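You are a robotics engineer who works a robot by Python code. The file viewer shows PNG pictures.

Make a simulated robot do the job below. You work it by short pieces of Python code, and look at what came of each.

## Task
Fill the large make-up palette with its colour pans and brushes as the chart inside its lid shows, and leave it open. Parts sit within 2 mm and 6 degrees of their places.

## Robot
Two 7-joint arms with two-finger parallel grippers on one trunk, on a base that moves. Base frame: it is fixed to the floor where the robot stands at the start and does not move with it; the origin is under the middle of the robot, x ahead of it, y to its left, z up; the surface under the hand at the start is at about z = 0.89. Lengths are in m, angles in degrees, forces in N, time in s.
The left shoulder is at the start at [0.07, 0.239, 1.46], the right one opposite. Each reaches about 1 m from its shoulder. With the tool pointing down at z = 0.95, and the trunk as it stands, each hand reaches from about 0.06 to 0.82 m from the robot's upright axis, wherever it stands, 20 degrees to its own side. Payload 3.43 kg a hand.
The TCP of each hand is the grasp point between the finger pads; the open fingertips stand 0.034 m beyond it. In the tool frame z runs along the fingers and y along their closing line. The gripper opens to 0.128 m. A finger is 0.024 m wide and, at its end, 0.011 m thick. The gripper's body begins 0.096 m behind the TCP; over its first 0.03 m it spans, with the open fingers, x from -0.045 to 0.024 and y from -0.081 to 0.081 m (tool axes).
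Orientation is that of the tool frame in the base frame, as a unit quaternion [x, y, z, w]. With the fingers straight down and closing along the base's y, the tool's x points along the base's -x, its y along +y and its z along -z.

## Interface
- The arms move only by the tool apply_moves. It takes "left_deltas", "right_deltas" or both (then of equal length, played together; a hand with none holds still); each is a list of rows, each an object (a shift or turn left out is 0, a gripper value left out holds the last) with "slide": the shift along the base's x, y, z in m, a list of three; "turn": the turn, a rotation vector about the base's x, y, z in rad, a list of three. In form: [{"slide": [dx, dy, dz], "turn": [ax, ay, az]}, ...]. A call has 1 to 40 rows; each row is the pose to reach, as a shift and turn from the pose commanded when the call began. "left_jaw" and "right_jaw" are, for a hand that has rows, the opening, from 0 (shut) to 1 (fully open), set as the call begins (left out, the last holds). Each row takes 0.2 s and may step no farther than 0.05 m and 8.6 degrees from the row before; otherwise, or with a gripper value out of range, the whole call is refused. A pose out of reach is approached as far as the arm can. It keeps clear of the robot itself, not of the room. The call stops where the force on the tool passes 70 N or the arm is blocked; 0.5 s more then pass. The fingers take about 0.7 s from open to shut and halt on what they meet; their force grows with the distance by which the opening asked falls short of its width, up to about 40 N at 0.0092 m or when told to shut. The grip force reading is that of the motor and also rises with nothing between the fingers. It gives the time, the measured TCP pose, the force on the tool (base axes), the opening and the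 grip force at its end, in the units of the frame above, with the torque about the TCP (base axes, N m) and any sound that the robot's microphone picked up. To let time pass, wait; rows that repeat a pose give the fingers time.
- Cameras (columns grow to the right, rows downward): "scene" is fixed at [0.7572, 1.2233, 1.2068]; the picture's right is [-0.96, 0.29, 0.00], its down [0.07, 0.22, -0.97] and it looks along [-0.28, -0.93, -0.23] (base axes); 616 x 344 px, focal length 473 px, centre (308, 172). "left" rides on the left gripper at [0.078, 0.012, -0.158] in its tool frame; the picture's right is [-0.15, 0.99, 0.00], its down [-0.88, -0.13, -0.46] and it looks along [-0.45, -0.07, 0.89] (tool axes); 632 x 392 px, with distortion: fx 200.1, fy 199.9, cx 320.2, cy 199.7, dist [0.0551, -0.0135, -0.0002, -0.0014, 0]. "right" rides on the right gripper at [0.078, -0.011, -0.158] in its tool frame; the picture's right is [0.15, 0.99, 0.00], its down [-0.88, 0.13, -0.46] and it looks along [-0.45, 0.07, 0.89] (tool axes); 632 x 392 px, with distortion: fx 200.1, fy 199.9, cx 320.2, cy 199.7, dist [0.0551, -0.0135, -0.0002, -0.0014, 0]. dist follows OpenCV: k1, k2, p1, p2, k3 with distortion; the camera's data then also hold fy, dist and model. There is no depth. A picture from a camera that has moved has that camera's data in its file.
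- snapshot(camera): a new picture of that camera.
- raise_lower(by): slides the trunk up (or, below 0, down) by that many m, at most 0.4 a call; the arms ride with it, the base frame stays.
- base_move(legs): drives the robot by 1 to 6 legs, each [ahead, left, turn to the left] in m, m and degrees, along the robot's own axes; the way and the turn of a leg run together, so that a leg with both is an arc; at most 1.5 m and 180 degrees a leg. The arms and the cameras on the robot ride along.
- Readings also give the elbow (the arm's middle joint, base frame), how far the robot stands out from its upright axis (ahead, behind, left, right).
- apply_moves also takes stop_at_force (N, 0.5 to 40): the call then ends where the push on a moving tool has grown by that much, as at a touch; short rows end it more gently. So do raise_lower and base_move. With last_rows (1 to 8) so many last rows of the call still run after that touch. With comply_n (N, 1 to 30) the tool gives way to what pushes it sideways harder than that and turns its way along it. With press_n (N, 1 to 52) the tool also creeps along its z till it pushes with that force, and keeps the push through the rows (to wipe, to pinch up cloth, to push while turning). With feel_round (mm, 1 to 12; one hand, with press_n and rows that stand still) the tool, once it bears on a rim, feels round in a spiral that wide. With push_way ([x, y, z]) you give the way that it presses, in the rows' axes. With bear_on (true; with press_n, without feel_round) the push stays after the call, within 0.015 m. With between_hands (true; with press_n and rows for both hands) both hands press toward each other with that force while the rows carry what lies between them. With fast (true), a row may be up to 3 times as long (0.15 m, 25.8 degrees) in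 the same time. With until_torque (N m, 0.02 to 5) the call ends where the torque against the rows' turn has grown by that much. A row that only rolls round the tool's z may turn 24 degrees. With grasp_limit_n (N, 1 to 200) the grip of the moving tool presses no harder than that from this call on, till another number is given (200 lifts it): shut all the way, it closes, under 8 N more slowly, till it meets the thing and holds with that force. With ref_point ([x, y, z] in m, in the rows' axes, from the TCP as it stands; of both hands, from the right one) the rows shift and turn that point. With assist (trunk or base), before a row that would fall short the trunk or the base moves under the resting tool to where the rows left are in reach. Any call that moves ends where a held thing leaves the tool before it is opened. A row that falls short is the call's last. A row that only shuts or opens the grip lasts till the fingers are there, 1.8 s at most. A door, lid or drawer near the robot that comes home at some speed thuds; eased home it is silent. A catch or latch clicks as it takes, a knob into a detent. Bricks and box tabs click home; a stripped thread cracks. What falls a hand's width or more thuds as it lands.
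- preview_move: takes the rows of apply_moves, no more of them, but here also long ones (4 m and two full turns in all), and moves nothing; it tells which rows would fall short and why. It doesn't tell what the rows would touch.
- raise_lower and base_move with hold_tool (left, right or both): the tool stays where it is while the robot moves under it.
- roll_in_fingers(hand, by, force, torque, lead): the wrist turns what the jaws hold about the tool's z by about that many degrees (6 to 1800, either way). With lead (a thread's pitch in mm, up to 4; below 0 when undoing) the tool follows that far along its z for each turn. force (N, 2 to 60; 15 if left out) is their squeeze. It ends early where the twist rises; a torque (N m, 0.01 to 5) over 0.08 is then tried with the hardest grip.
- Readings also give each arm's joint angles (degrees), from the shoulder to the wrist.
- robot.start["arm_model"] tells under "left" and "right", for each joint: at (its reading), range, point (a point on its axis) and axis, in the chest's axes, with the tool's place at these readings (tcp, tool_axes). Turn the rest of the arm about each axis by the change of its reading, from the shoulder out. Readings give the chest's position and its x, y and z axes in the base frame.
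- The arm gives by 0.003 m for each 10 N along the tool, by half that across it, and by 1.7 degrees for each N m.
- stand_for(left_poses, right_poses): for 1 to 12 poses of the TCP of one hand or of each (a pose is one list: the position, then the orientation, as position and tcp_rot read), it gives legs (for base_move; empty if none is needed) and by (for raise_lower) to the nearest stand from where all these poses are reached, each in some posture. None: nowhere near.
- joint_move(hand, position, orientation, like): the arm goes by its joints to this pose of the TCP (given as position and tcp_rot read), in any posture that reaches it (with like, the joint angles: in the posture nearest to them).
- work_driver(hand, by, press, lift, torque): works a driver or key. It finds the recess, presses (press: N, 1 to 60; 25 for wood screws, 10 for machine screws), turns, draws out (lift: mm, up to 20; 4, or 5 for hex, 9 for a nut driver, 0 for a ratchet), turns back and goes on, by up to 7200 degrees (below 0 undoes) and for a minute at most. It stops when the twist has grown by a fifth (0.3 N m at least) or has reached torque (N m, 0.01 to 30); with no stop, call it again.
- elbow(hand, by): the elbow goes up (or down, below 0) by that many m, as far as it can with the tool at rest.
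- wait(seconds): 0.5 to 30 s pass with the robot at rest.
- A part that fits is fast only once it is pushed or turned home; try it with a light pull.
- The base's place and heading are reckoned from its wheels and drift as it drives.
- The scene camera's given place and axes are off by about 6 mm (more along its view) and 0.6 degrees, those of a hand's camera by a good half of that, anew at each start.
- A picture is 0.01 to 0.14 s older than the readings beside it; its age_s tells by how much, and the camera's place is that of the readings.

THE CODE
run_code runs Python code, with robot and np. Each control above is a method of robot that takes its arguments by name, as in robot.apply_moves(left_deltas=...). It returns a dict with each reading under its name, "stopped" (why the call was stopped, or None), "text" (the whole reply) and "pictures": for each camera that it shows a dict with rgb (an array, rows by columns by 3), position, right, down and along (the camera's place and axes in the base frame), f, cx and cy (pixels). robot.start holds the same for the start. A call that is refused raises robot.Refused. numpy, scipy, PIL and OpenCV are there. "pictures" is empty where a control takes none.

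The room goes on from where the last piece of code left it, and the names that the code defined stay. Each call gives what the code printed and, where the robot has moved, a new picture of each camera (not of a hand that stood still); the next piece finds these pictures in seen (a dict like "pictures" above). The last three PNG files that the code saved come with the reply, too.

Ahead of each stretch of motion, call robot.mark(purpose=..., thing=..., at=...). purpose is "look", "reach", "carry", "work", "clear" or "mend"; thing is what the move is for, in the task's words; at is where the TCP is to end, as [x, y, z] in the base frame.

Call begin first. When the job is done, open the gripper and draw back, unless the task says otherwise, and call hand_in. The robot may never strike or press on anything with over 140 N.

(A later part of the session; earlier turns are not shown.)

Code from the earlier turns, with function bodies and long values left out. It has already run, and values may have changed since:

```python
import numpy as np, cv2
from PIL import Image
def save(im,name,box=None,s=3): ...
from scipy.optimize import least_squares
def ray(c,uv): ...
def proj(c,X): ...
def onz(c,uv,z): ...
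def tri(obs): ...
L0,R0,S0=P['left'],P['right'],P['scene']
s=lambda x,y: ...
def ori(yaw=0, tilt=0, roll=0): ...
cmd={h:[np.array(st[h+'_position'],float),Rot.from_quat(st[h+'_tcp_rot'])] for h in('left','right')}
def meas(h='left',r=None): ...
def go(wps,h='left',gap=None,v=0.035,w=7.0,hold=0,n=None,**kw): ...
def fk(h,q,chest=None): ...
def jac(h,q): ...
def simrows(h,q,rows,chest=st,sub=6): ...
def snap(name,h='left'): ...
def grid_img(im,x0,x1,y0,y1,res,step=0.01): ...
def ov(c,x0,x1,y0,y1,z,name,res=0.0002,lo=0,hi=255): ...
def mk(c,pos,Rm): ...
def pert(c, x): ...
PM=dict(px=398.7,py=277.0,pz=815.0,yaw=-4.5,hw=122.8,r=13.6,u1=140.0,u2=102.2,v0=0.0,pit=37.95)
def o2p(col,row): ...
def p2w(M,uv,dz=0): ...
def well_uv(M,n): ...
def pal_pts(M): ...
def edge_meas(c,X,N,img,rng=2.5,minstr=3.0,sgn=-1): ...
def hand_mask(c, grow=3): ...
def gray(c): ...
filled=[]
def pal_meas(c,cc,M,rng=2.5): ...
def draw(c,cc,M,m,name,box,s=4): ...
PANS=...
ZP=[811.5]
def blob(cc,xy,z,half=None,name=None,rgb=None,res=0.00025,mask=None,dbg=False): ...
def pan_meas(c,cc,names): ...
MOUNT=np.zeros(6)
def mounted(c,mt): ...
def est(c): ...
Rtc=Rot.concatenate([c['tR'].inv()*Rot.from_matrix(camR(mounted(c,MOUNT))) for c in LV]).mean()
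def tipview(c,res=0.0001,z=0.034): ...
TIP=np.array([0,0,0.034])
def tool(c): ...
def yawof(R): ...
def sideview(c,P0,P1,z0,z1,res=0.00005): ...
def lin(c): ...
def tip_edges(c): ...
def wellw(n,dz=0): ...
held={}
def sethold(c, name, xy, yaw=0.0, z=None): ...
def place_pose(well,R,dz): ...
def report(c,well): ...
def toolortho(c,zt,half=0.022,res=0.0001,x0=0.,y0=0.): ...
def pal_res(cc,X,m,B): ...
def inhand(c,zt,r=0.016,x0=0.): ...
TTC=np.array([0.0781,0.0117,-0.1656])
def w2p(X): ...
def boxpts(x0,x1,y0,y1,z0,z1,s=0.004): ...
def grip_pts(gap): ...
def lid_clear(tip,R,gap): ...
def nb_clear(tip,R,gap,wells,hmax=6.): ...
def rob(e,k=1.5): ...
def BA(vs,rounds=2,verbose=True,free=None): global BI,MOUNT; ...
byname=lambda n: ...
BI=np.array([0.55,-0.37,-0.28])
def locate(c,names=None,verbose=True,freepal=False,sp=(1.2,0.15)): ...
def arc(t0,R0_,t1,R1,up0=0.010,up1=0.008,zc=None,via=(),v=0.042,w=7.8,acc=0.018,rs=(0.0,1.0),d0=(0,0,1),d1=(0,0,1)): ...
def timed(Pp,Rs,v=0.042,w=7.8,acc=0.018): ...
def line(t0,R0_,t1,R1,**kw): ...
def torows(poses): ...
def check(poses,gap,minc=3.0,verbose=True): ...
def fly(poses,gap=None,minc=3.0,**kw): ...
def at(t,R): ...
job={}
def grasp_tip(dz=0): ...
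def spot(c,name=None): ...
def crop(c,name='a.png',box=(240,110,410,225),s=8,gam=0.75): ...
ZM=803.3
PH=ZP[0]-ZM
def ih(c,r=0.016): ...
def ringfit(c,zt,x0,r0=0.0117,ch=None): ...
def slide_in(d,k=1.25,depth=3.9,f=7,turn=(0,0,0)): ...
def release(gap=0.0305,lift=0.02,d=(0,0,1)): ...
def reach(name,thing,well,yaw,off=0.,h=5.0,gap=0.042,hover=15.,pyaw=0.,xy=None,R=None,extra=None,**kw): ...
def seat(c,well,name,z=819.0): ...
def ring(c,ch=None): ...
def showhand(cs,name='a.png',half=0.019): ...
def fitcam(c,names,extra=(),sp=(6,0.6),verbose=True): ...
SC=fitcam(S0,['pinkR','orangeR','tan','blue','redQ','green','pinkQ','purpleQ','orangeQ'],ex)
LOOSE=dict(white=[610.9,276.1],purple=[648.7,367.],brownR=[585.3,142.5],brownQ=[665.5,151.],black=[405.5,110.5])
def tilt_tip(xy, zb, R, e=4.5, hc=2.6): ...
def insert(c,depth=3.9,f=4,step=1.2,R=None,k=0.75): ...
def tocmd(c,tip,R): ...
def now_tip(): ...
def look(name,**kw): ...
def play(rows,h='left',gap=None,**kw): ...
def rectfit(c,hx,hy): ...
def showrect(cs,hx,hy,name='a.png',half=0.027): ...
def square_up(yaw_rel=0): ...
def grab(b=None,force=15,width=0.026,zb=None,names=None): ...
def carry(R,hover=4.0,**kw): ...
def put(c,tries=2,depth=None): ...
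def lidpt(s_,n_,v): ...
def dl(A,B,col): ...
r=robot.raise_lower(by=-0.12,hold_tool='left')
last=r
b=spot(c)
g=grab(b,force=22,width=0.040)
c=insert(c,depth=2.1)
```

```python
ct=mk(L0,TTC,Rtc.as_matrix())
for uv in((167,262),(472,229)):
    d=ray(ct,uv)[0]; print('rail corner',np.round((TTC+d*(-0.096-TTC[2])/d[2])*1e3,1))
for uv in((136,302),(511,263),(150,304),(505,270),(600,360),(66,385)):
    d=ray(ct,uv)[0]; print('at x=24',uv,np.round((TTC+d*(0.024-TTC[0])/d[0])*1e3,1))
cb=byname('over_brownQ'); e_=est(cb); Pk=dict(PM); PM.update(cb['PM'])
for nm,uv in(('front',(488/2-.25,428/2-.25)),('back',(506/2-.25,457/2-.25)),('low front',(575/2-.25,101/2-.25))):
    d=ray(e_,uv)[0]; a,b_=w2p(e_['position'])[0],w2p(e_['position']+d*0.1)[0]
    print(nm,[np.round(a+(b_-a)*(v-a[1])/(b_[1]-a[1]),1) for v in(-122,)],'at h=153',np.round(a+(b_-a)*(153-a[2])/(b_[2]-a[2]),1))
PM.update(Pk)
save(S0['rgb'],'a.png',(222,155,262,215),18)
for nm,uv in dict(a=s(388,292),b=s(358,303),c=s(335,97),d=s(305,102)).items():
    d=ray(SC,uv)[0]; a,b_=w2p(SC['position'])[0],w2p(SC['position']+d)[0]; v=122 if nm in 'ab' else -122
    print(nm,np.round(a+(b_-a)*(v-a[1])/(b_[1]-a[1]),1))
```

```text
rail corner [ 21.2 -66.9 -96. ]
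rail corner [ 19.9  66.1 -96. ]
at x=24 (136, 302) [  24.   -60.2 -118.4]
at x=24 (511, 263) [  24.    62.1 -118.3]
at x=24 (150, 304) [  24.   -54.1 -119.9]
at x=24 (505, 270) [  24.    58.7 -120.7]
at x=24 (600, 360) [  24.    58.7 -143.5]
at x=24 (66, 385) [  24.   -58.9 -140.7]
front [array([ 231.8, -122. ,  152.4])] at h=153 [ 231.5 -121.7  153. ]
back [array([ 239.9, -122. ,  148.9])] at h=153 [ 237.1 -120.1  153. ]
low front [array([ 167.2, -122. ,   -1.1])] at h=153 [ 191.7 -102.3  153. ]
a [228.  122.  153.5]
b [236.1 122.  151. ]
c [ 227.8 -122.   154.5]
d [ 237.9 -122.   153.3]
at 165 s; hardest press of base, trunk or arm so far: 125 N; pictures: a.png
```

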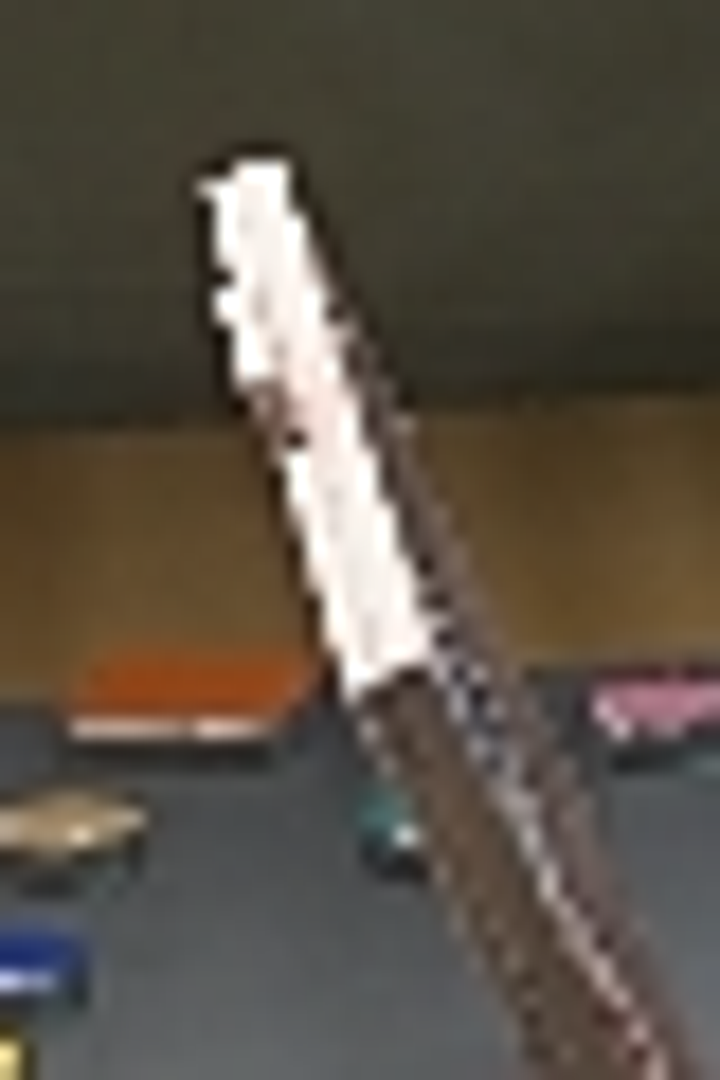

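```python
LID=dict(u=166.5,a=22.6,L=166.,t=10.)
_GP={}
def grip_pts(gap):
    k=round(gap,4)
    if k in _GP: return _GP[k]
    g=gap/2; out=[]
    for sg in(1,-1):
        for y0,y1,z0,z1,w in((g,g+0.011,-0.040,0,0.012),(g,g+0.020,-0.13,-0.040,0.0145)):
            p=boxpts(-w,w,y0,y1,z0,z1,0.003); p[:,1]*=sg; out.append(p)
    out+=[boxpts(-0.024,0.024,-0.069,0.069,-0.185,-0.129),boxpts(-0.045,-0.024,-0.03,0.03,-0.18,-0.129),boxpts(-0.038,0.038,-0.038,0.038,-0.30,-0.185,0.008),boxpts(0.03,0.10,-0.012,0.035,-0.23,-0.188)]
    _GP[k]=np.vstack(out); return _GP[k]
def lid_clear(tip,R,gap):
    Pp=w2p(np.array(tip)+R.apply(grip_pts(gap))); a=np.radians(LID['a'])
    s_=(Pp[:,0]-LID['u'])*np.sin(a)+Pp[:,2]*np.cos(a); n_=(Pp[:,0]-LID['u'])*np.cos(a)-Pp[:,2]*np.sin(a); best=1e9
    for (s0,s1,n0,n1,v0,hv) in((-2,LID['L'],0,LID['t'],0,122.5),(LID['L'],LID['L']+12,-2,LID['t']+1,0,22),(-2.5,2.5,-2.5,2.5,71,21),(-12,0,-100,0,0,122.5)):
        if n0==-100: q=np.c_[np.abs(Pp[:,0]-150)-15.5,np.abs(Pp[:,2]+8)-4,np.abs(Pp[:,1])-hv]
        else: q=np.c_[np.abs(s_-(s0+s1)/2)-(s1-s0)/2,np.abs(n_-(n0+n1)/2)-(n1-n0)/2,np.abs(np.abs(Pp[:,1])-v0)-hv]
        dd=(np.linalg.norm(np.maximum(q,0),axis=1)+np.minimum(q.max(1),0)).min()
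        if n0==-100 and w2p(np.array(tip))[0,2]>-1: continue
        best=min(best,dd)
    return best
def table(n,well,nb,phs,es,pys,qys):
    for ph in phs:
        for e in es:
            pk={yw:lid_clear(tilt_tip(LOOSE[n],ZM,ori(PM['yaw']+yw,ph),e,2.3),ori(PM['yaw']+yw,ph),0.036) for yw in pys}
            pl={}
            for yw in qys:
                R=ori(PM['yaw']+yw,ph); t=tilt_tip(wellw(well)[:2]*1e3,PM['pz']-2.0,R,e,2.3); pl[yw]=(round(float(lid_clear(t,R,0.0305)),1),round(float(nb_clear(t,R,0.0305,nb,4.6)),1))
            print(n,'tilt',ph,'e',e,'pick',{k:round(float(v),1) for k,v in pk.items()},'place',pl)
table('purple','a5',['a4'],(11,12,13,14),(4,5,6),(0,5),(20,25,30,35))
table('white','a0',['a1'],(24,26,28),(4,),(0,),(-210,-205,-200,-160,-150,-145))
table('brownR','b1',['a0','a1','a2','q0','q1'],(26,28,30),(4,),(-45,-35,-25,-15),(-10,0,10,-150,-170))
```

```text
purple tilt 11 e 4 pick {0: -1.7, 5: -2.5} place {20: (7.5, -0.5), 25: (7.1, 1.0), 30: (7.3, 2.7), 35: (6.7, 4.7)}
purple tilt 11 e 5 pick {0: -0.8, 5: -1.6} place {20: (6.6, -1.1), 25: (6.3, 0.2), 30: (6.5, 1.8), 35: (6.0, 3.8)}
purple tilt 11 e 6 pick {0: 0.1, 5: -0.7} place {20: (5.8, -1.7), 25: (5.5, -0.6), 30: (5.7, 0.9), 35: (5.1, 2.8)}
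purple tilt 12 e 4 pick {0: 0.8, 5: -0.0} place {20: (5.3, -0.5), 25: (5.0, 0.9), 30: (5.2, 2.7), 35: (4.8, 4.7)}
purple tilt 12 e 5 pick {0: 1.7, 5: 0.6} place {20: (4.4, -1.1), 25: (4.2, 0.1), 30: (4.4, 1.8), 35: (3.9, 3.7)}
purple tilt 12 e 6 pick {0: 2.6, 5: 1.5} place {20: (3.6, -1.7), 25: (3.3, -0.7), 30: (3.6, 0.9), 35: (3.1, 2.7)}
purple tilt 13 e 4 pick {0: 3.3, 5: 2.2} place {20: (3.1, -0.5), 25: (2.9, 0.8), 30: (3.2, 2.6), 35: (2.7, 4.6)}
purple tilt 13 e 5 pick {0: 4.2, 5: 3.1} place {20: (2.2, -1.2), 25: (2.0, 0.0), 30: (2.4, 1.7), 35: (1.9, 3.6)}
purple tilt 13 e 6 pick {0: 5.2, 5: 4.1} place {20: (1.4, -1.7), 25: (1.2, -0.7), 30: (1.6, 0.8), 35: (1.1, 2.7)}
purple tilt 14 e 4 pick {0: 5.9, 5: 4.8} place {20: (0.9, -0.6), 25: (0.7, 0.8), 30: (1.1, 2.5), 35: (0.8, 4.5)}
purple tilt 14 e 5 pick {0: 6.9, 5: 5.7} place {20: (0.0, -1.2), 25: (-0.1, -0.0), 30: (0.3, 1.6), 35: (0.0, 3.6)}
purple tilt 14 e 6 pick {0: 7.9, 5: 6.7} place {20: (-0.8, -1.8), 25: (-0.9, -0.8), 30: (-0.5, 0.8), 35: (-0.8, 2.6)}
white tilt 24 e 4 pick {0: 3.2} place {-210: (1.0, 2.4), -205: (2.2, 0.7), -200: (3.6, -0.7), -160: (3.6, -1.0), -150: (1.0, 1.9), -145: (-0.0, 3.9)}
white tilt 26 e 4 pick {0: 8.1} place {-210: (1.5, 3.3), -205: (2.8, 1.5), -200: (4.2, -0.0), -160: (4.2, -1.1), -150: (1.5, 1.8), -145: (0.5, 3.8)}
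white tilt 28 e 4 pick {0: 12.5} place {-210: (2.1, 3.5), -205: (3.4, 1.6), -200: (4.8, 0.1), -160: (4.8, -1.2), -150: (2.1, 1.7), -145: (1.1, 3.6)}
brownR tilt 26 e 4 pick {-45: -2.5, -35: -0.2, -25: -1.9, -15: -3.3} place {-10: (8.2, 16.3), 0: (11.4, 20.7), 10: (8.2, 16.3), -150: (34.8, 6.7), -170: (42.3, 14.6)}
brownR tilt 28 e 4 pick {-45: -2.5, -35: 1.0, -25: 1.3, -15: 0.2} place {-10: (2.1, 16.4), 0: (5.3, 20.9), 10: (2.1, 16.4), -150: (35.4, 6.6), -170: (42.9, 14.5)}
brownR tilt 30 e 4 pick {-45: -2.5, -35: 1.3, -25: 5.4, -15: 4.5} place {-10: (-4.0, 17.4), 0: (-0.9, 21.1), 10: (-4.0, 17.4), -150: (36.1, 6.5), -170: (43.5, 14.4)}
at 165 s; hardest press of base, trunk or arm so far: 125 N; pictures: none, as the robot has not moved
```

```python
ha=est(byname('hover_a1'))
print('glue base',onz(ha,(527,200),0.797),'weights',onz(ha,[(597,165),(612,205)],0.80))
print('glue top',tri([(ha,(622,247)),(SC,(194,262))]))
release(gap=0.046,lift=0.018)
job.clear(); job.update(name='purple',thing='purple round colour pan',well='a5',R=ori(PM['yaw'],14.5),pyaw=0,xy=np.array(LOOSE['purple']),e=4.0,hc=2.4)
def ttip(): return tilt_tip(job['xy'],ZM,job['R'],job['e'],job['hc'])
robot.mark(purpose='reach',thing=job['thing'],at=at(ttip(),job['R']))
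t0,R0_=now_tip()
poses=arc(t0,R0_,(0.668,0.432,0.875),job['R'],up0=0,up1=0,via=[(0.47,0.35,0.862),(0.54,0.44,0.875),(0.62,0.445,0.878)],rs=(0,0.85))
ok,rows=check(poses,0.046); print(ok)
```

```text
glue base [[0.7455 0.4787 0.797 ]] weights [[0.7496 0.5459 0.8   ]
 [0.8183 0.5441 0.8   ]]
glue top (array([0.7432, 0.4796, 0.8836]), [array([-1. , -1.4]), array([-0.4, -0.5])])
left t 166.8 pos [0.4591 0.309  0.8744] err mm [0.2 0.4 0.2] rot err [-0.28 -0.05  0.18] F [0.4, -0.4, -0.1] gap 0.046 gf 0.0 stopped None
rows 15 lid min 13.7 at 13 end 23.1 | every row is in reach | q end [ 69.  38. -78.  53.  79. -93.  10.] elbow z min 1.206 y 0.48 0.6
True
at 167 s; hardest press of base, trunk or arm so far: 125 N; pictures: scene, left
```

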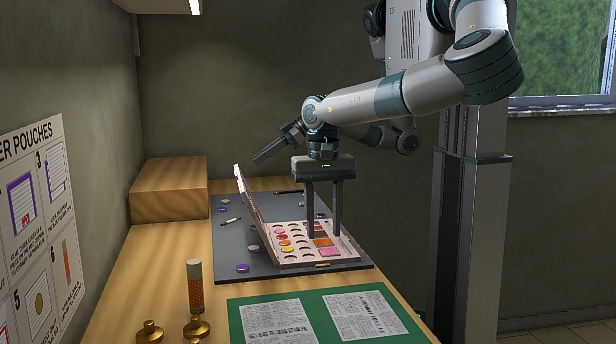

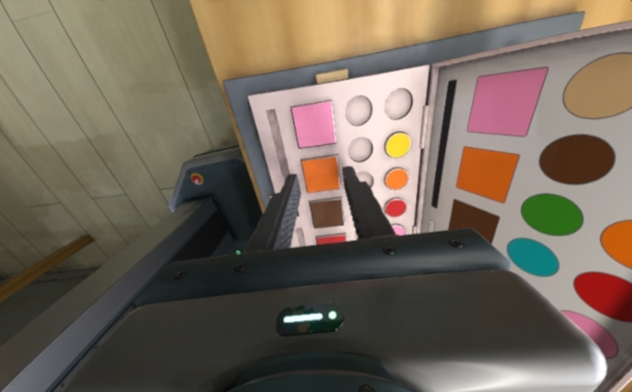

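```python
SEATED={'a1':'yellow','a2':'orangeR','a3':'redR','q4':'purpleQ','q3':'redQ','q1':'orangeQ'}; ZS=819.0
def lid_hides(cc,X,grow=3.):
    C=w2p(cc['position'])[0]; Pp=w2p(X); a=np.radians(LID['a']); hid=np.zeros(len(Pp),bool)
    f=lambda Q:np.c_[(Q[:,0]-LID['u'])*np.sin(a)+Q[:,2]*np.cos(a),(Q[:,0]-LID['u'])*np.cos(a)-Q[:,2]*np.sin(a),Q[:,1]]
    c_=f(C[None])[0]; D=f(Pp)-c_; D[np.abs(D)<1e-9]=1e-9
    for lo,hi in(([4,-grow,-122-grow],[LID['L']+grow,LID['t']+grow,122+grow]),([LID['L'],-grow,-22-grow],[LID['L']+12+grow,LID['t']+grow,22+grow])):
        t1=(np.array(lo)-c_)/D; t2=(np.array(hi)-c_)/D; tn=np.minimum(t1,t2).max(1); tf=np.maximum(t1,t2).min(1); hid|=(tn<tf)&(tn<0.98)&(tf>0)
    return hid
_pal_meas=pal_meas
def pal_meas(c,cc,M,rng=2.5):
    m=_pal_meas(c,cc,M,rng); k=~lid_hides(cc,pal_pts(M)[0][m['idx']]); return {a:b[k] for a,b in m.items()}
def seat_meas(c,cc):
    out={}
    for w_,n in SEATED.items():
        if w_ not in c.get('filled',[]): continue
        X=wellw(w_,ZS-PM['pz']); uv=proj(cc,X)[0]; rr=0.028 if w_[0]=='q' else 0.014
        if not(5<uv[0]<626 and 5<uv[1]<386) or lid_hides(cc,X+rr*np.array([[0,0,0],[1,0,0],[-1,0,0],[0,1,0],[0,-1,0]])).any(): continue
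        b=blob(cc,X[:2]*1e3,ZS,name=n,mask=c['mask'],half=0.03 if w_[0]=='q' else 0.02)
        ex=490 if w_[0] in 'ab' else (660 if w_ in('q3','q4') else 1480)
        if b is not None and 0.82<b['area']/ex<1.18: out[w_]=b
    return out
def locate(c,names=None,verbose=True,freepal=False,sp=(1.6,0.15)):
    names=list(PANS) if names is None else names
    base=mounted(c,MOUNT); x=np.r_[c.get('x',np.zeros(6)),BI,0,0,0]; PM0=dict(PM)
    def Mx(xv): M=dict(PM0); M['px']+=xv[9];M['py']+=xv[10];M['yaw']+=xv[11]; return M
    sg=np.array([.4,.4,0.1]) if freepal else np.full(3,1e-4)
    for rd in range(3):
        cc=pert(base,x); m=pal_meas(c,cc,Mx(x),rng=3.0 if rd==0 else 1.5)
        if rd!=1: pm=pan_meas(c,cc,names); sm=seat_meas(c,cc)
        if len(pm)<2: sg=np.full(3,1e-4)
        def f(xv):
            cc=pert(base,xv); M=Mx(xv); R_=[0.5*rob(pal_res(cc,pal_pts(M)[0],m,xv[6:9]))]
            for n,b in pm.items(): R_.append(rob((proj(cc,np.r_[PANS[n],ZP[0]]*1e-3)[0]-b['uv'])/0.2,2))
            for n,b in sm.items(): R_.append(rob((proj(cc,p2w(M,well_uv(M,n),ZS-M['pz']))[0]-b['uv'])/0.35,2))
            R_.append(xv[:6]/np.array([sp[0],sp[0],0.9]+[sp[1]]*3)); R_.append((xv[6:9]-BI)/0.12); R_.append(xv[9:]/sg); return np.concatenate(R_)
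        so=least_squares(f,x,method='lm'); x=so.x
    if freepal: PM.update(Mx(x))
    c['x']=x[:6]; c['B']=x[6:9]; c['m']=m; c['pm']=pm; cov=np.linalg.inv(so.jac.T@so.jac)[:6,:6]; t,R=tool(c); c['PM']=dict(PM)
    d=(t-est(c)['position'])*1e3; Jt=np.c_[np.eye(3),-np.radians(1)*np.array([[0,-d[2],d[1]],[d[2],0,-d[0]],[-d[1],d[0],0]])]
    c['sd']=np.sqrt(np.diag(Jt@cov@Jt.T))
    if verbose:
        e=pal_res(est(c),pal_pts(PM)[0],m,x[6:9]); pe=[proj(est(c),np.r_[PANS[n],ZP[0]]*1e-3)[0]-b['uv'] for n,b in pm.items()]
        se=[proj(est(c),wellw(n,ZS-PM['pz']))[0]-b['uv'] for n,b in sm.items()]; rms=lambda a:round(float(np.sqrt(np.mean(np.square(a)))),2) if len(a) else ''
        print(c['name'],'x',np.round(x[:6],2),'edges',len(e),rms(e),'pans',len(pm),rms(pe),'seated',len(sm),rms(se),('pal moved '+str(np.round(x[9:],2))) if freepal else '','\n   tip',np.round(t*1e3,2),'sd',np.round(c['sd'],2),'yaw',round(yawof(R),2),'z',np.round(R.apply([0,0,1]),4),'| tcp-cmd',np.round((t-R.apply(TIP)-c['cmd'][0])*1e3,2))
    return c
c=look('after_q1',names=[])
for w_,n_ in SEATED.items(): seat(c,w_,n_)
t0,R0_=now_tip()
poses=arc(t0,R0_,(0.668,0.432,0.875),job['R'],up0=0,up1=0,via=[(0.47,0.35,0.862),(0.54,0.44,0.875),(0.62,0.445,0.878)],rs=(0,0.85))
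fly(poses,gap=0.037)
c=look('by_purple',names=[]); VP=c
b=blob(est(c),job['xy'],ZP[0],name='purple'); print(b)
ov(est(c),0.56,0.70,0.24,0.42,ZP[0]*1e-3,'a.png',res=0.000125,hi=220)
```

```text
after_q1 x [2.23 1.65 0.28 0.07 0.08 0.23] edges 207 1.07 pans 0  seated 2 0.33  
   tip [461.75 308.75 832.01] sd [0.07 0.06 0.23] yaw -94.31 z [-0.0021 -0.0016 -1.    ] | tcp-cmd [ 2.96  0.18 -8.23]
a1 yellow off [ 0.26 -0.52] slope [ 0.32 -0.3 ] area 467 a 94.0 28.2
a2 orangeR off [ 0.27 -0.43] slope [ 0.3  -0.48] area 479 a -79.9 22.2
a3 redR not seen
q4 purpleQ not seen
q3 redQ not seen
q1 orangeQ not seen
rows 15 lid min 13.7 at 13 end 23.1 | every row is in reach | q end [ 69.  38. -78.  53.  79. -93.  10.] elbow z min 1.206 y 0.48 0.6
left t 170.4 pos [0.673  0.4318 0.9169] err mm [-0.5  0.7  0.8] rot err [0.02 0.12 0.2 ] F [0.4, 0.9, -0.7] gap 0.0369 gf 0.0 stopped None
by_purple x [0.97 0.37 0.72 0.06 0.07 0.25] edges 302 1.1 pans 0  seated 5 0.3  
   tip [665.56 433.31 875.95] sd [0.18 0.12 0.39] yaw -4.52 z [-0.2543  0.024  -0.9668] | tcp-cmd [ 0.68  1.37 -7.33]
{'X': array([0.6491, 0.3677, 0.8123]), 'uv': array([273.3202, 172.2835]), 'area': np.float64(432.6580864166997), 'a2': np.float64(-9.527854712549676), 'a4': np.float64(-1.7943487337298623), 'col': array([116.,  67., 159.])}
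at 170 s; hardest press of base, trunk or arm so far: 125 N; pictures: scene, left, a.png
```

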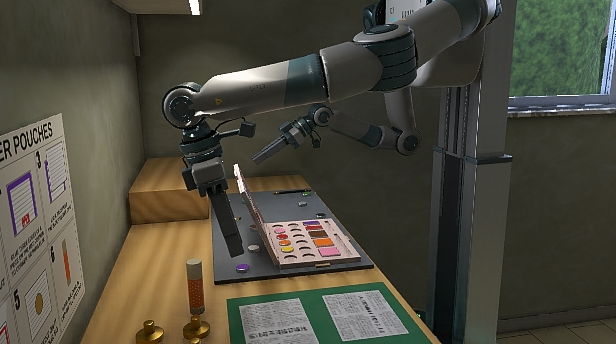

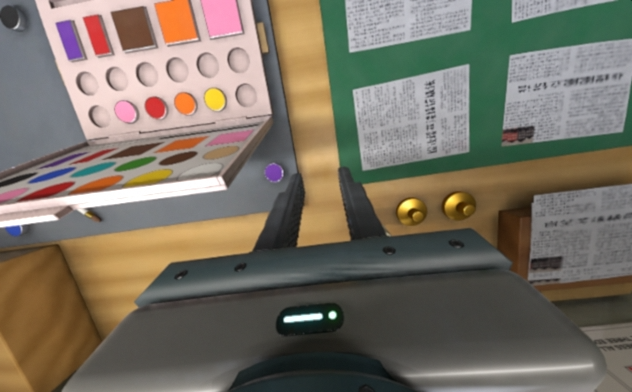

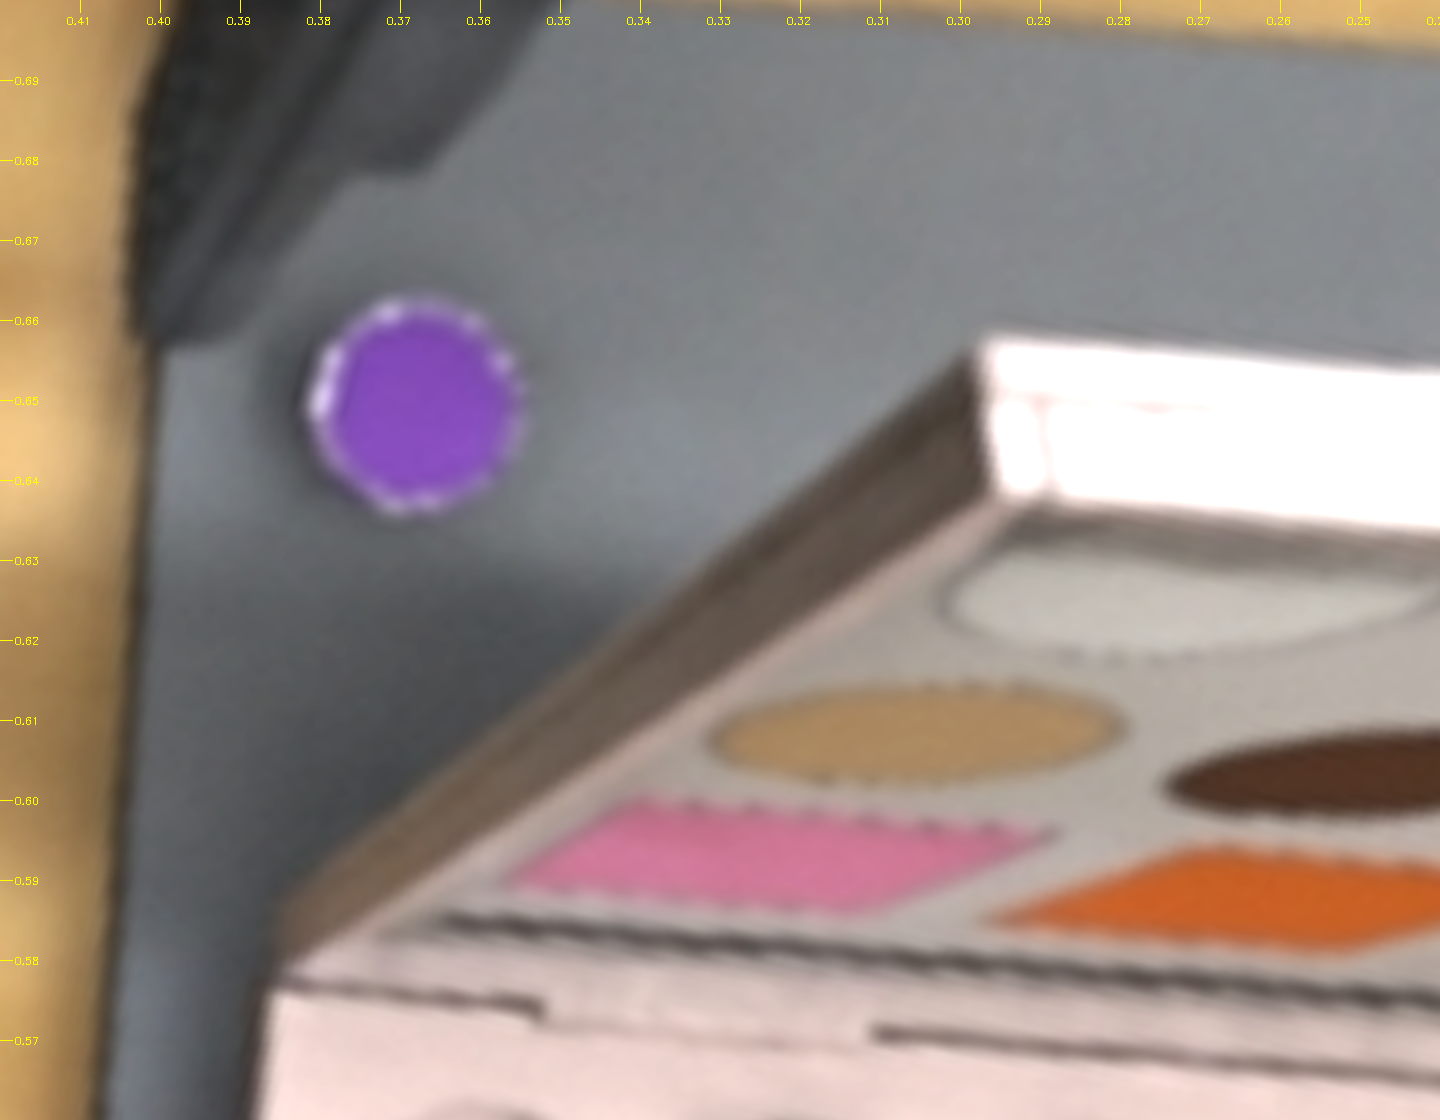

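```python
job.update(xy=np.array([649.2,367.9]),e=5.0,hc=2.4,R=ori(PM['yaw'],14.5))
ax=-job['R'].apply([0,0,1]); t0,R0_=now_tip()
poses=arc(t0,R0_,ttip()+ax*0.014,job['R'],up0=0,up1=0.012,d1=ax,via=[(0.672,0.39,0.868),(ttip()+ax*0.045+[0.004,0,0])],v=0.03)
fly(poses,minc=5)
c=look('over_purple',names=[]); print(np.round((tool(c)[0]-ttip()-ax*0.014)*1e3,2)); crop(c)
```

```text
rows 6 lid min 8.7 at 5 end 8.7 | every row is in reach | q end [ 64.  36. -78.  60.  78. -90.  19.] elbow z min 1.185 y 0.46 0.48
left t 172.8 pos [0.6533 0.3671 0.8621] err mm [-0.6  1.  -0.4] rot err [0.07 0.06 0.23] F [-0.5, -0.2, 0.3] gap 0.0369 gf 0.0 stopped None
over_purple x [ 1.9   0.74 -0.26  0.04  0.07  0.2 ] edges 277 0.95 pans 0  seated 3 0.24  
   tip [646.61 368.09 822.21] sd [0.1  0.07 0.25] yaw -4.56 z [-0.2524  0.0247 -0.9673] | tcp-cmd [ 1.28  1.16 -7.4 ]
[ 0.51 -0.06 -0.05]
at 173 s; hardest press of base, trunk or arm so far: 125 N; pictures: scene, left, a.png
```

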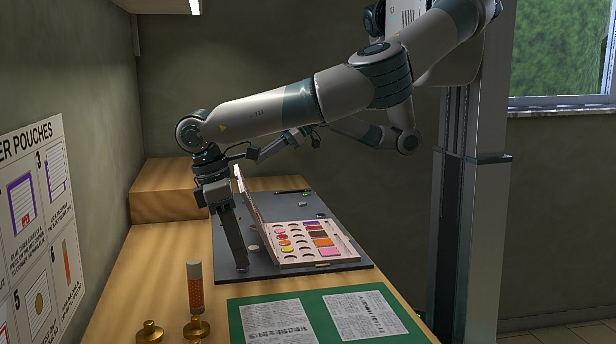

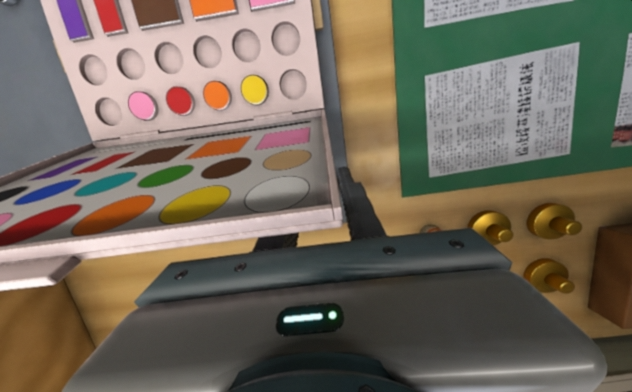

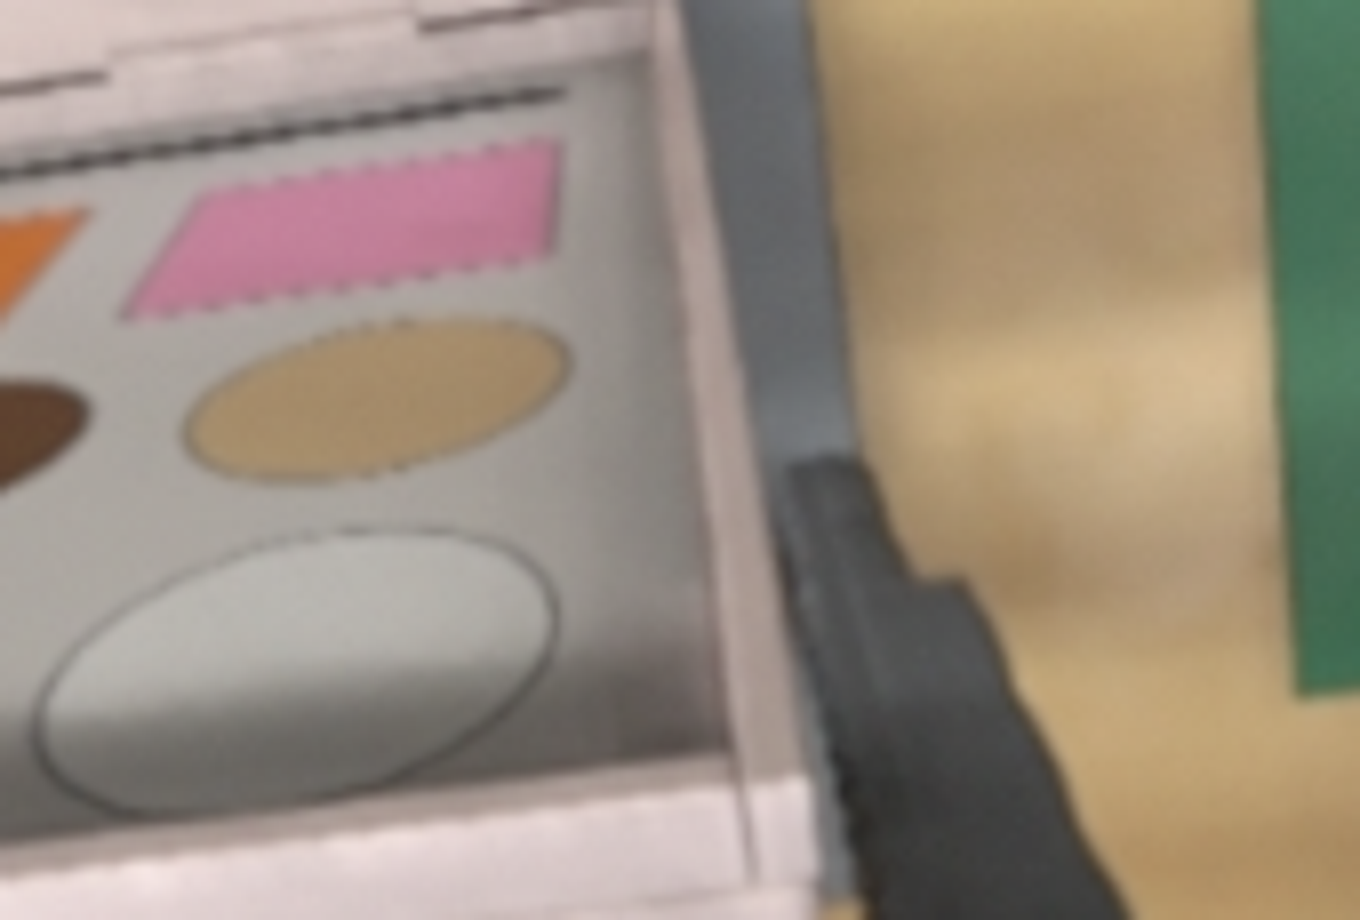

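```python
def tgrab(force=15):
    t0,R0_=now_tip(); fly(line(t0,R0_,ttip(),job['R'],acc=0.012),minc=4)
    c=look('at_'+job['name'],names=[]); e=(tool(c)[0]-ttip())*1e3; print('off',np.round(e,2))
    ex=e@(job['R'].apply([1,0,0]))
    if abs(ex)>1.3 or abs(e[2])>0.8:
        fly([(ttip(),job['R'])],minc=4)
    r=play([{'slide':[0,0,0]}],gap=0,grasp_limit_n=force)
    c=look('grip_'+job['name'],names=[]); sethold(c,job['name'],job['xy'],0.); held['o'][1]=-0.00015
    assert abs(r['left_finger_gap']-0.0255)<0.002,'gap'
    return c
g=tgrab()
Rp=ori(PM['yaw']+33,12.3); tp=place_pose('a5',Rp,-2); print('place lid',lid_clear(tp,Rp,0.0305),'nb',nb_clear(tp,Rp,0.0305,filled,4.6))
t0,_=now_tip()
c=carry(Rp,up0=0.03,d0=ax,up1=0.01,via=[t0+ax*0.06+[0.004,0.004,0],(0.672,0.44,0.875),(0.56,0.44,0.875),(0.49,0.36,0.862),(0.505,0.2,0.85),(0.523,0.166,0.845)],rs=(0.35,1.0),v=0.04,minc=3)
```

```text
rows 3 lid min 8.6 at 2 end 8.6 | every row is in reach | q end [ 63.  36. -79.  59.  78. -88.  18.] elbow z min 1.181 y 0.46 0.46
left t 174.6 pos [0.6498 0.3659 0.8481] err mm [-0.  -0.7 -0.9] rot err [ 0.1  -0.13  0.13] F [0.4, -0.3, 0.2] gap 0.0369 gf 0.1 stopped None
at_purple x [ 1.49 -0.01 -0.24  0.1  -0.08  0.24] edges 277 0.89 pans 0  seated 3 0.28  
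   tip [643.01 368.01 808.52] sd [0.09 0.06 0.23] yaw -4.64 z [-0.2468  0.0219 -0.9688] | tcp-cmd [ 1.59  0.68 -7.57]
off [ 0.41 -0.43 -0.19]
left t 176.2 pos [0.6494 0.3656 0.8481] err mm [-0.4 -1.  -0.9] rot err [ 0.1  -0.13  0.13] F [-0.7, -0.2, -1.2] gap 0.025 gf 12.2 stopped None
grip_purple x [ 1.3  -0.16  0.2   0.12 -0.01  0.25] edges 276 0.94 pans 0  seated 3 0.26  
   tip [643.16 367.37 808.06] sd [0.09 0.06 0.23] yaw -4.63 z [-0.2497  0.0238 -0.968 ] | tcp-cmd [ 1.85 -0.03 -8.05]
held [-6.98  1.    3.12]
place lid 3.7034437865513254 nb 2.286619033517727
rows 16 lid min 6.0 at 15 end 6.0 | every row is in reach | q end [ 56.  36. -77.  96.  74. -86.  86.] elbow z min 1.142 y 0.46 0.57
left t 180.5 pos [0.5324 0.1706 0.8641] err mm [-0.9 -1.9 -0.5] rot err [ 0.35 -0.09  0.15] F [0.3, -0.2, 0.7] gap 0.025 gf 12.0 stopped None
hover_a5 x [ 2.48  0.64 -0.04 -0.25  0.14  0.24] edges 422 1.23 pans 0  seated 3 0.18  
   tip [529.1  168.66 823.99] sd [0.06 0.05 0.2 ] yaw 28.33 z [-0.1894 -0.1029 -0.9765] | tcp-cmd [ 2.24 -0.39 -7.39]
  part - well mm [ 0.31 -0.43  4.66] up [-0.034  -0.0134  0.9993] yaw-pal 37.64
at 181 s; hardest press of base, trunk or arm so far: 125 N; pictures: scene, left
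```

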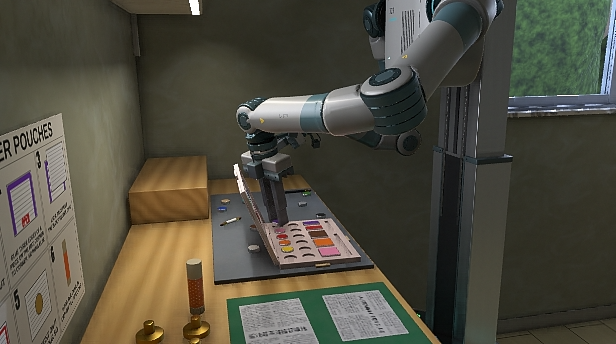

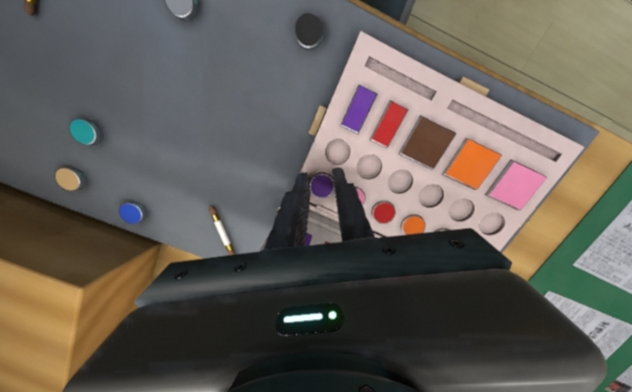

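```python
def panplane(c,half=0.02,res=0.0001):
    up=held['R'].apply([0,0,1]); ey=np.array([0,1,0.]); ey-=up*(up@ey); ey/=np.linalg.norm(ey); ex=np.cross(up,ey); ex*=np.sign(ex[0])
    o=TIP+held['o']+up*PH*1e-3; xs=np.arange(-half,half,res); X,Y=np.meshgrid(xs,xs,indexing='ij')
    uv=proj(mk(c,TTC,Rtc.as_matrix()),o+X.reshape(-1,1)*ex+Y.reshape(-1,1)*ey).astype(np.float32)
    return cv2.remap(c['rgb'],uv[:,0].reshape(X.shape),uv[:,1].reshape(X.shape),cv2.INTER_CUBIC),X,Y,ex,ey
def ih2(c,name='a.png'):
    im,X,Y,ex,ey=panplane(c); f=im.astype(float)+3
    nc=f/f.sum(2,keepdims=True)-1/3; c0=np.median(nc[170:230,170:230].reshape(-1,3),0); w=np.clip(nc@c0/(c0@c0),0,1)
    ww=np.clip((w-0.4)/0.2,0,1)*(X**2+Y**2<0.016**2); A=ww.sum(); dx,dy=(ww*X).sum()/A,(ww*Y).sum()/A
    print('in hand shift',round(dx*1e3,2),round(dy*1e3,2),'radii',round(2e3*np.sqrt((ww*(X-dx)**2).sum()/A),2),round(2e3*np.sqrt((ww*(Y-dy)**2).sum()/A),2))
    gi=cv2.resize((255*(im/255.)**0.6).astype(np.uint8),None,fx=2,fy=2)
    for rr_ in(260,230): cv2.circle(gi,(400,400),rr_,(0,255,0),1)
    for k in range(-20,21): cv2.line(gi,(0,400+20*k),(8 if k%5 else 20,400+20*k),(255,255,0),1)
    Image.fromarray(gi).save(name); return dx,dy,ex,ey
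dx,dy,ex,ey=ih2(c)
```

```text
in hand shift -0.43 0.14 radii 11.45 11.3
at 181 s; hardest press of base, trunk or arm so far: 125 N; pictures: a.png
```

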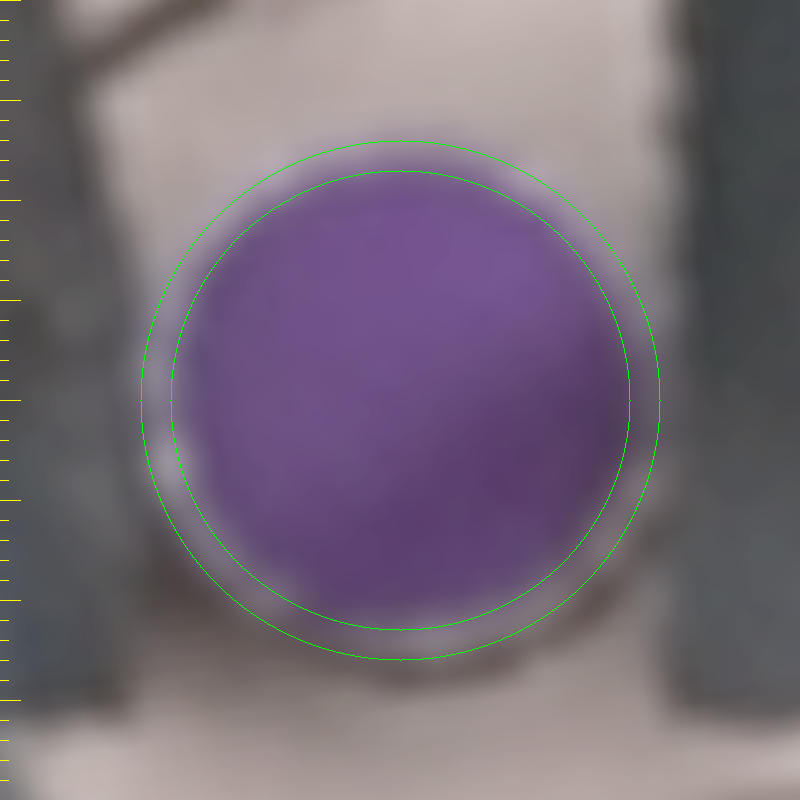

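```python
def maxdepth(R):
    low=min((R.apply([sx*0.012,sy*0.02,0]))[2] for sx in(1,-1) for sy in(1,-1)); return (low-R.apply(held['o'])[2])*1e3
held['o']+=ex*(-0.0006); report(c,'a5'); dm=maxdepth(job['Rp']); print(dm)
c=insert(c,depth=dm); ih2(c); crop(c,'b.png')
```

```text
part - well mm [ 0.84 -0.15  4.68] up [-0.034  -0.0134  0.9993] yaw-pal 37.64
1.9517362537887313
left t 182.4 pos [0.5323 0.1729 0.8581] err mm [-0.3  0.3  0.1] rot err [0.05 0.1  0.16] F [0.2, -0.5, 2.7] gap 0.025 gf 11.5 stopped None
in_a5 x [ 1.96 -0.22  0.96 -0.21  0.11  0.31] edges 425 1.19 pans 0  seated 3 0.18  
   tip [528.38 169.44 817.91] sd [0.05 0.05 0.19] yaw 28.35 z [-0.1912 -0.1046 -0.976 ] | tcp-cmd [ 2.29  0.41 -6.87]
  part - well mm [ 0.12  0.63 -1.42] up [-0.0321 -0.0117  0.9994] yaw-pal 37.66
in hand shift 0.18 0.15 radii 11.53 11.35
at 182 s; hardest press of base, trunk or arm so far: 125 N; pictures: scene, left, a.png, b.png
```

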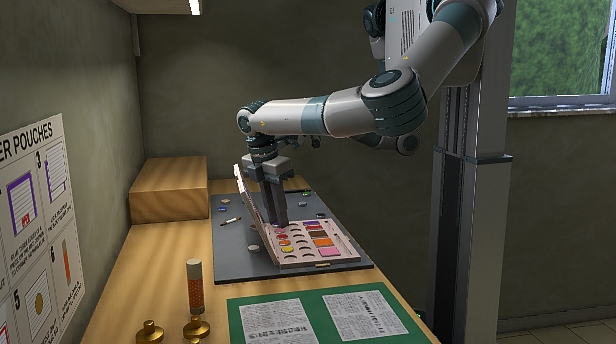

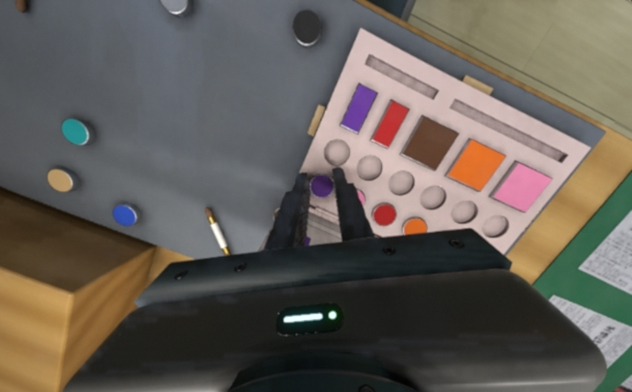

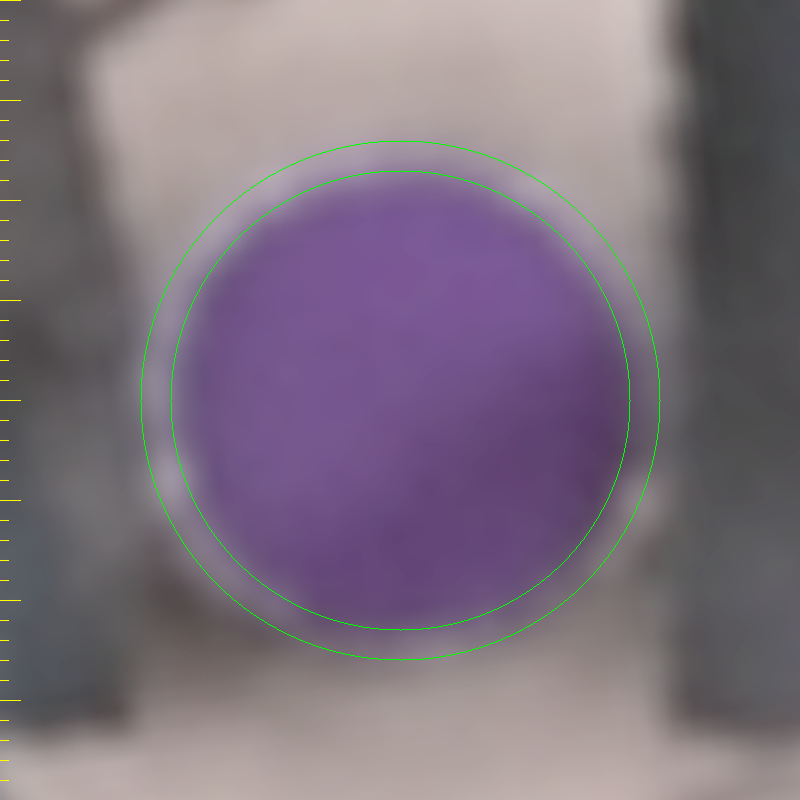

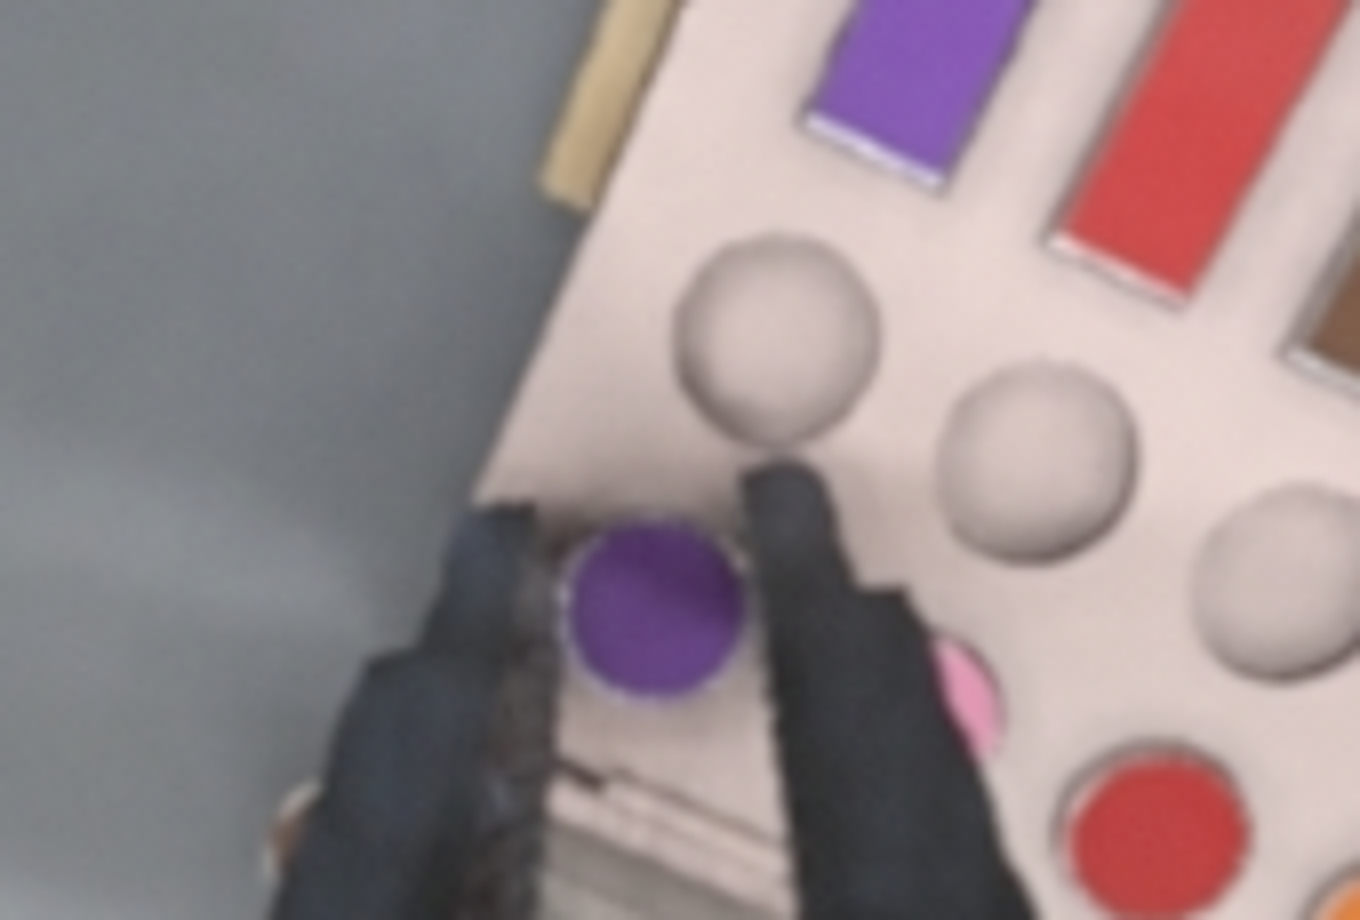

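```python
r=play([{'slide':[-0.0001*u,-0.0007*u,z]} for u,z in((0.6,0.0003),(1,0.0002),(1,0))],stop_at_force=5)
c=look('in_a5',names=[]); job['d']=report(c,'a5'); print(last['left_wrist_torque'])
```

```text
left t 183.1 pos [0.532  0.1727 0.8581] err mm [-0.5  0.8  0.1] rot err [0.16 0.13 0.15] F [0.5, 0.3, -0.4] gap 0.025 gf 12.1 stopped None
in_a5 x [ 1.99 -0.22  0.9  -0.22  0.11  0.31] edges 422 1.25 pans 0  seated 3 0.19  
   tip [528.06 169.25 817.93] sd [0.05 0.05 0.19] yaw 28.38 z [-0.1919 -0.1039 -0.9759] | tcp-cmd [ 2.08  0.89 -6.84]
  part - well mm [-0.21  0.45 -1.4 ] up [-0.0314 -0.0126  0.9994] yaw-pal 37.69
[0.01, 0.01, 0.01]
at 183 s; hardest press of base, trunk or arm so far: 125 N; pictures: scene
```

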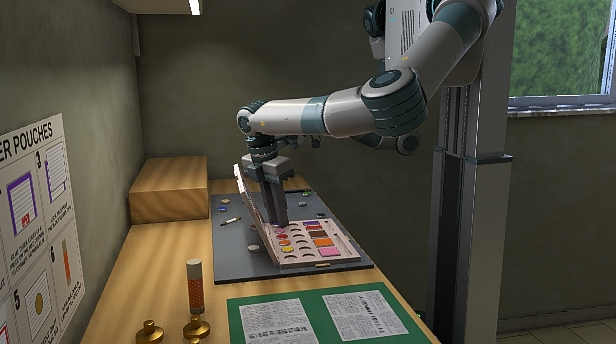

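```python
release(gap=0.0305,lift=0.02,d=(-0.15,-0.1,1))
SEATED['a5']='purple'
job.clear(); job.update(name='brownR',thing='brown round colour pan',well='b1',R=ori(PM['yaw']-22,30.5),pyaw=0,xy=np.array(LOOSE['brownR']),e=4.0,hc=2.4)
robot.mark(purpose='reach',thing=job['thing'],at=at(ttip(),job['R']))
ax=-job['R'].apply([0,0,1]); t0,R0_=now_tip(); tv=ttip()+ax*0.05+[0.012,-0.03,0]; print(tv)
poses=arc(t0,R0_,tv,job['R'],up0=0,up1=0,via=[(0.505,0.12,0.862),(0.53,0.04,0.875),(0.60,0.045,0.872)],rs=(0.25,1.0))
fly(poses,gap=0.036,minc=4)
c=look('by_brown',freepal=True); VB=c
for w_,n_ in SEATED.items(): seat(c,w_,n_)
ov(est(c),0.50,0.64,0.06,0.24,ZP[0]*1e-3,'a.png',res=0.000125,hi=220)
```

```text
left t 184.9 pos [0.5282 0.17   0.877 ] err mm [-1.3  0.1 -1. ] rot err [0.16 0.13 0.15] F [-0.4, -0.5, 0.1] gap 0.0309 gf 0.1 stopped None
[0.6151 0.1054 0.8549]
rows 12 lid min 16.6 at 0 end 28.0 | every row is in reach | q end [  69.    4.  -88.   45.   82. -105.   15.] elbow z min 1.146 y 0.24 0.46
left t 188.6 pos [0.6283 0.0969 0.8902] err mm [-0.2  0.2 -0.8] rot err [ 0.01 -0.26  0.15] F [0.7, 0.9, 0.7] gap 0.0359 gf 0.1 stopped None
by_brown x [ 3.3  -0.03  0.33 -0.09 -0.05  0.06] edges 244 1.01 pans 2 0.19 seated 6 0.19 pal moved [ 0.05 -0.23 -0.12] 
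   tip [615.22 105.68 854.23] sd [0.24 0.34 0.28] yaw -26.89 z [-0.4471  0.2318 -0.8639] | tcp-cmd [ 1.97  1.08 -7.41]
a1 yellow off [ 0.17 -0.21] slope [-0.42  0.9 ] area 478 a 49.3 -32.7
a2 orangeR off [ 0.13 -0.04] slope [-0.43  0.75] area 493 a 50.8 18.7
a3 redR off [0.09 0.28] slope [-0.44  0.6 ] area 485 a 55.7 13.4
q4 purpleQ off [ 0.33 -0.21] slope [-0.8   0.32] area 641 a 0.1 45.5
q3 redQ off [0.22 0.1 ] slope [-0.79  0.46] area 708 a 0.2 45.5
q1 orangeQ not seen
a5 purple off [-0.53  0.16] slope [-0.47  0.29] area 432 a 78.9 -37.2
at 189 s; hardest press of base, trunk or arm so far: 125 N; pictures: scene, left, a.png
```

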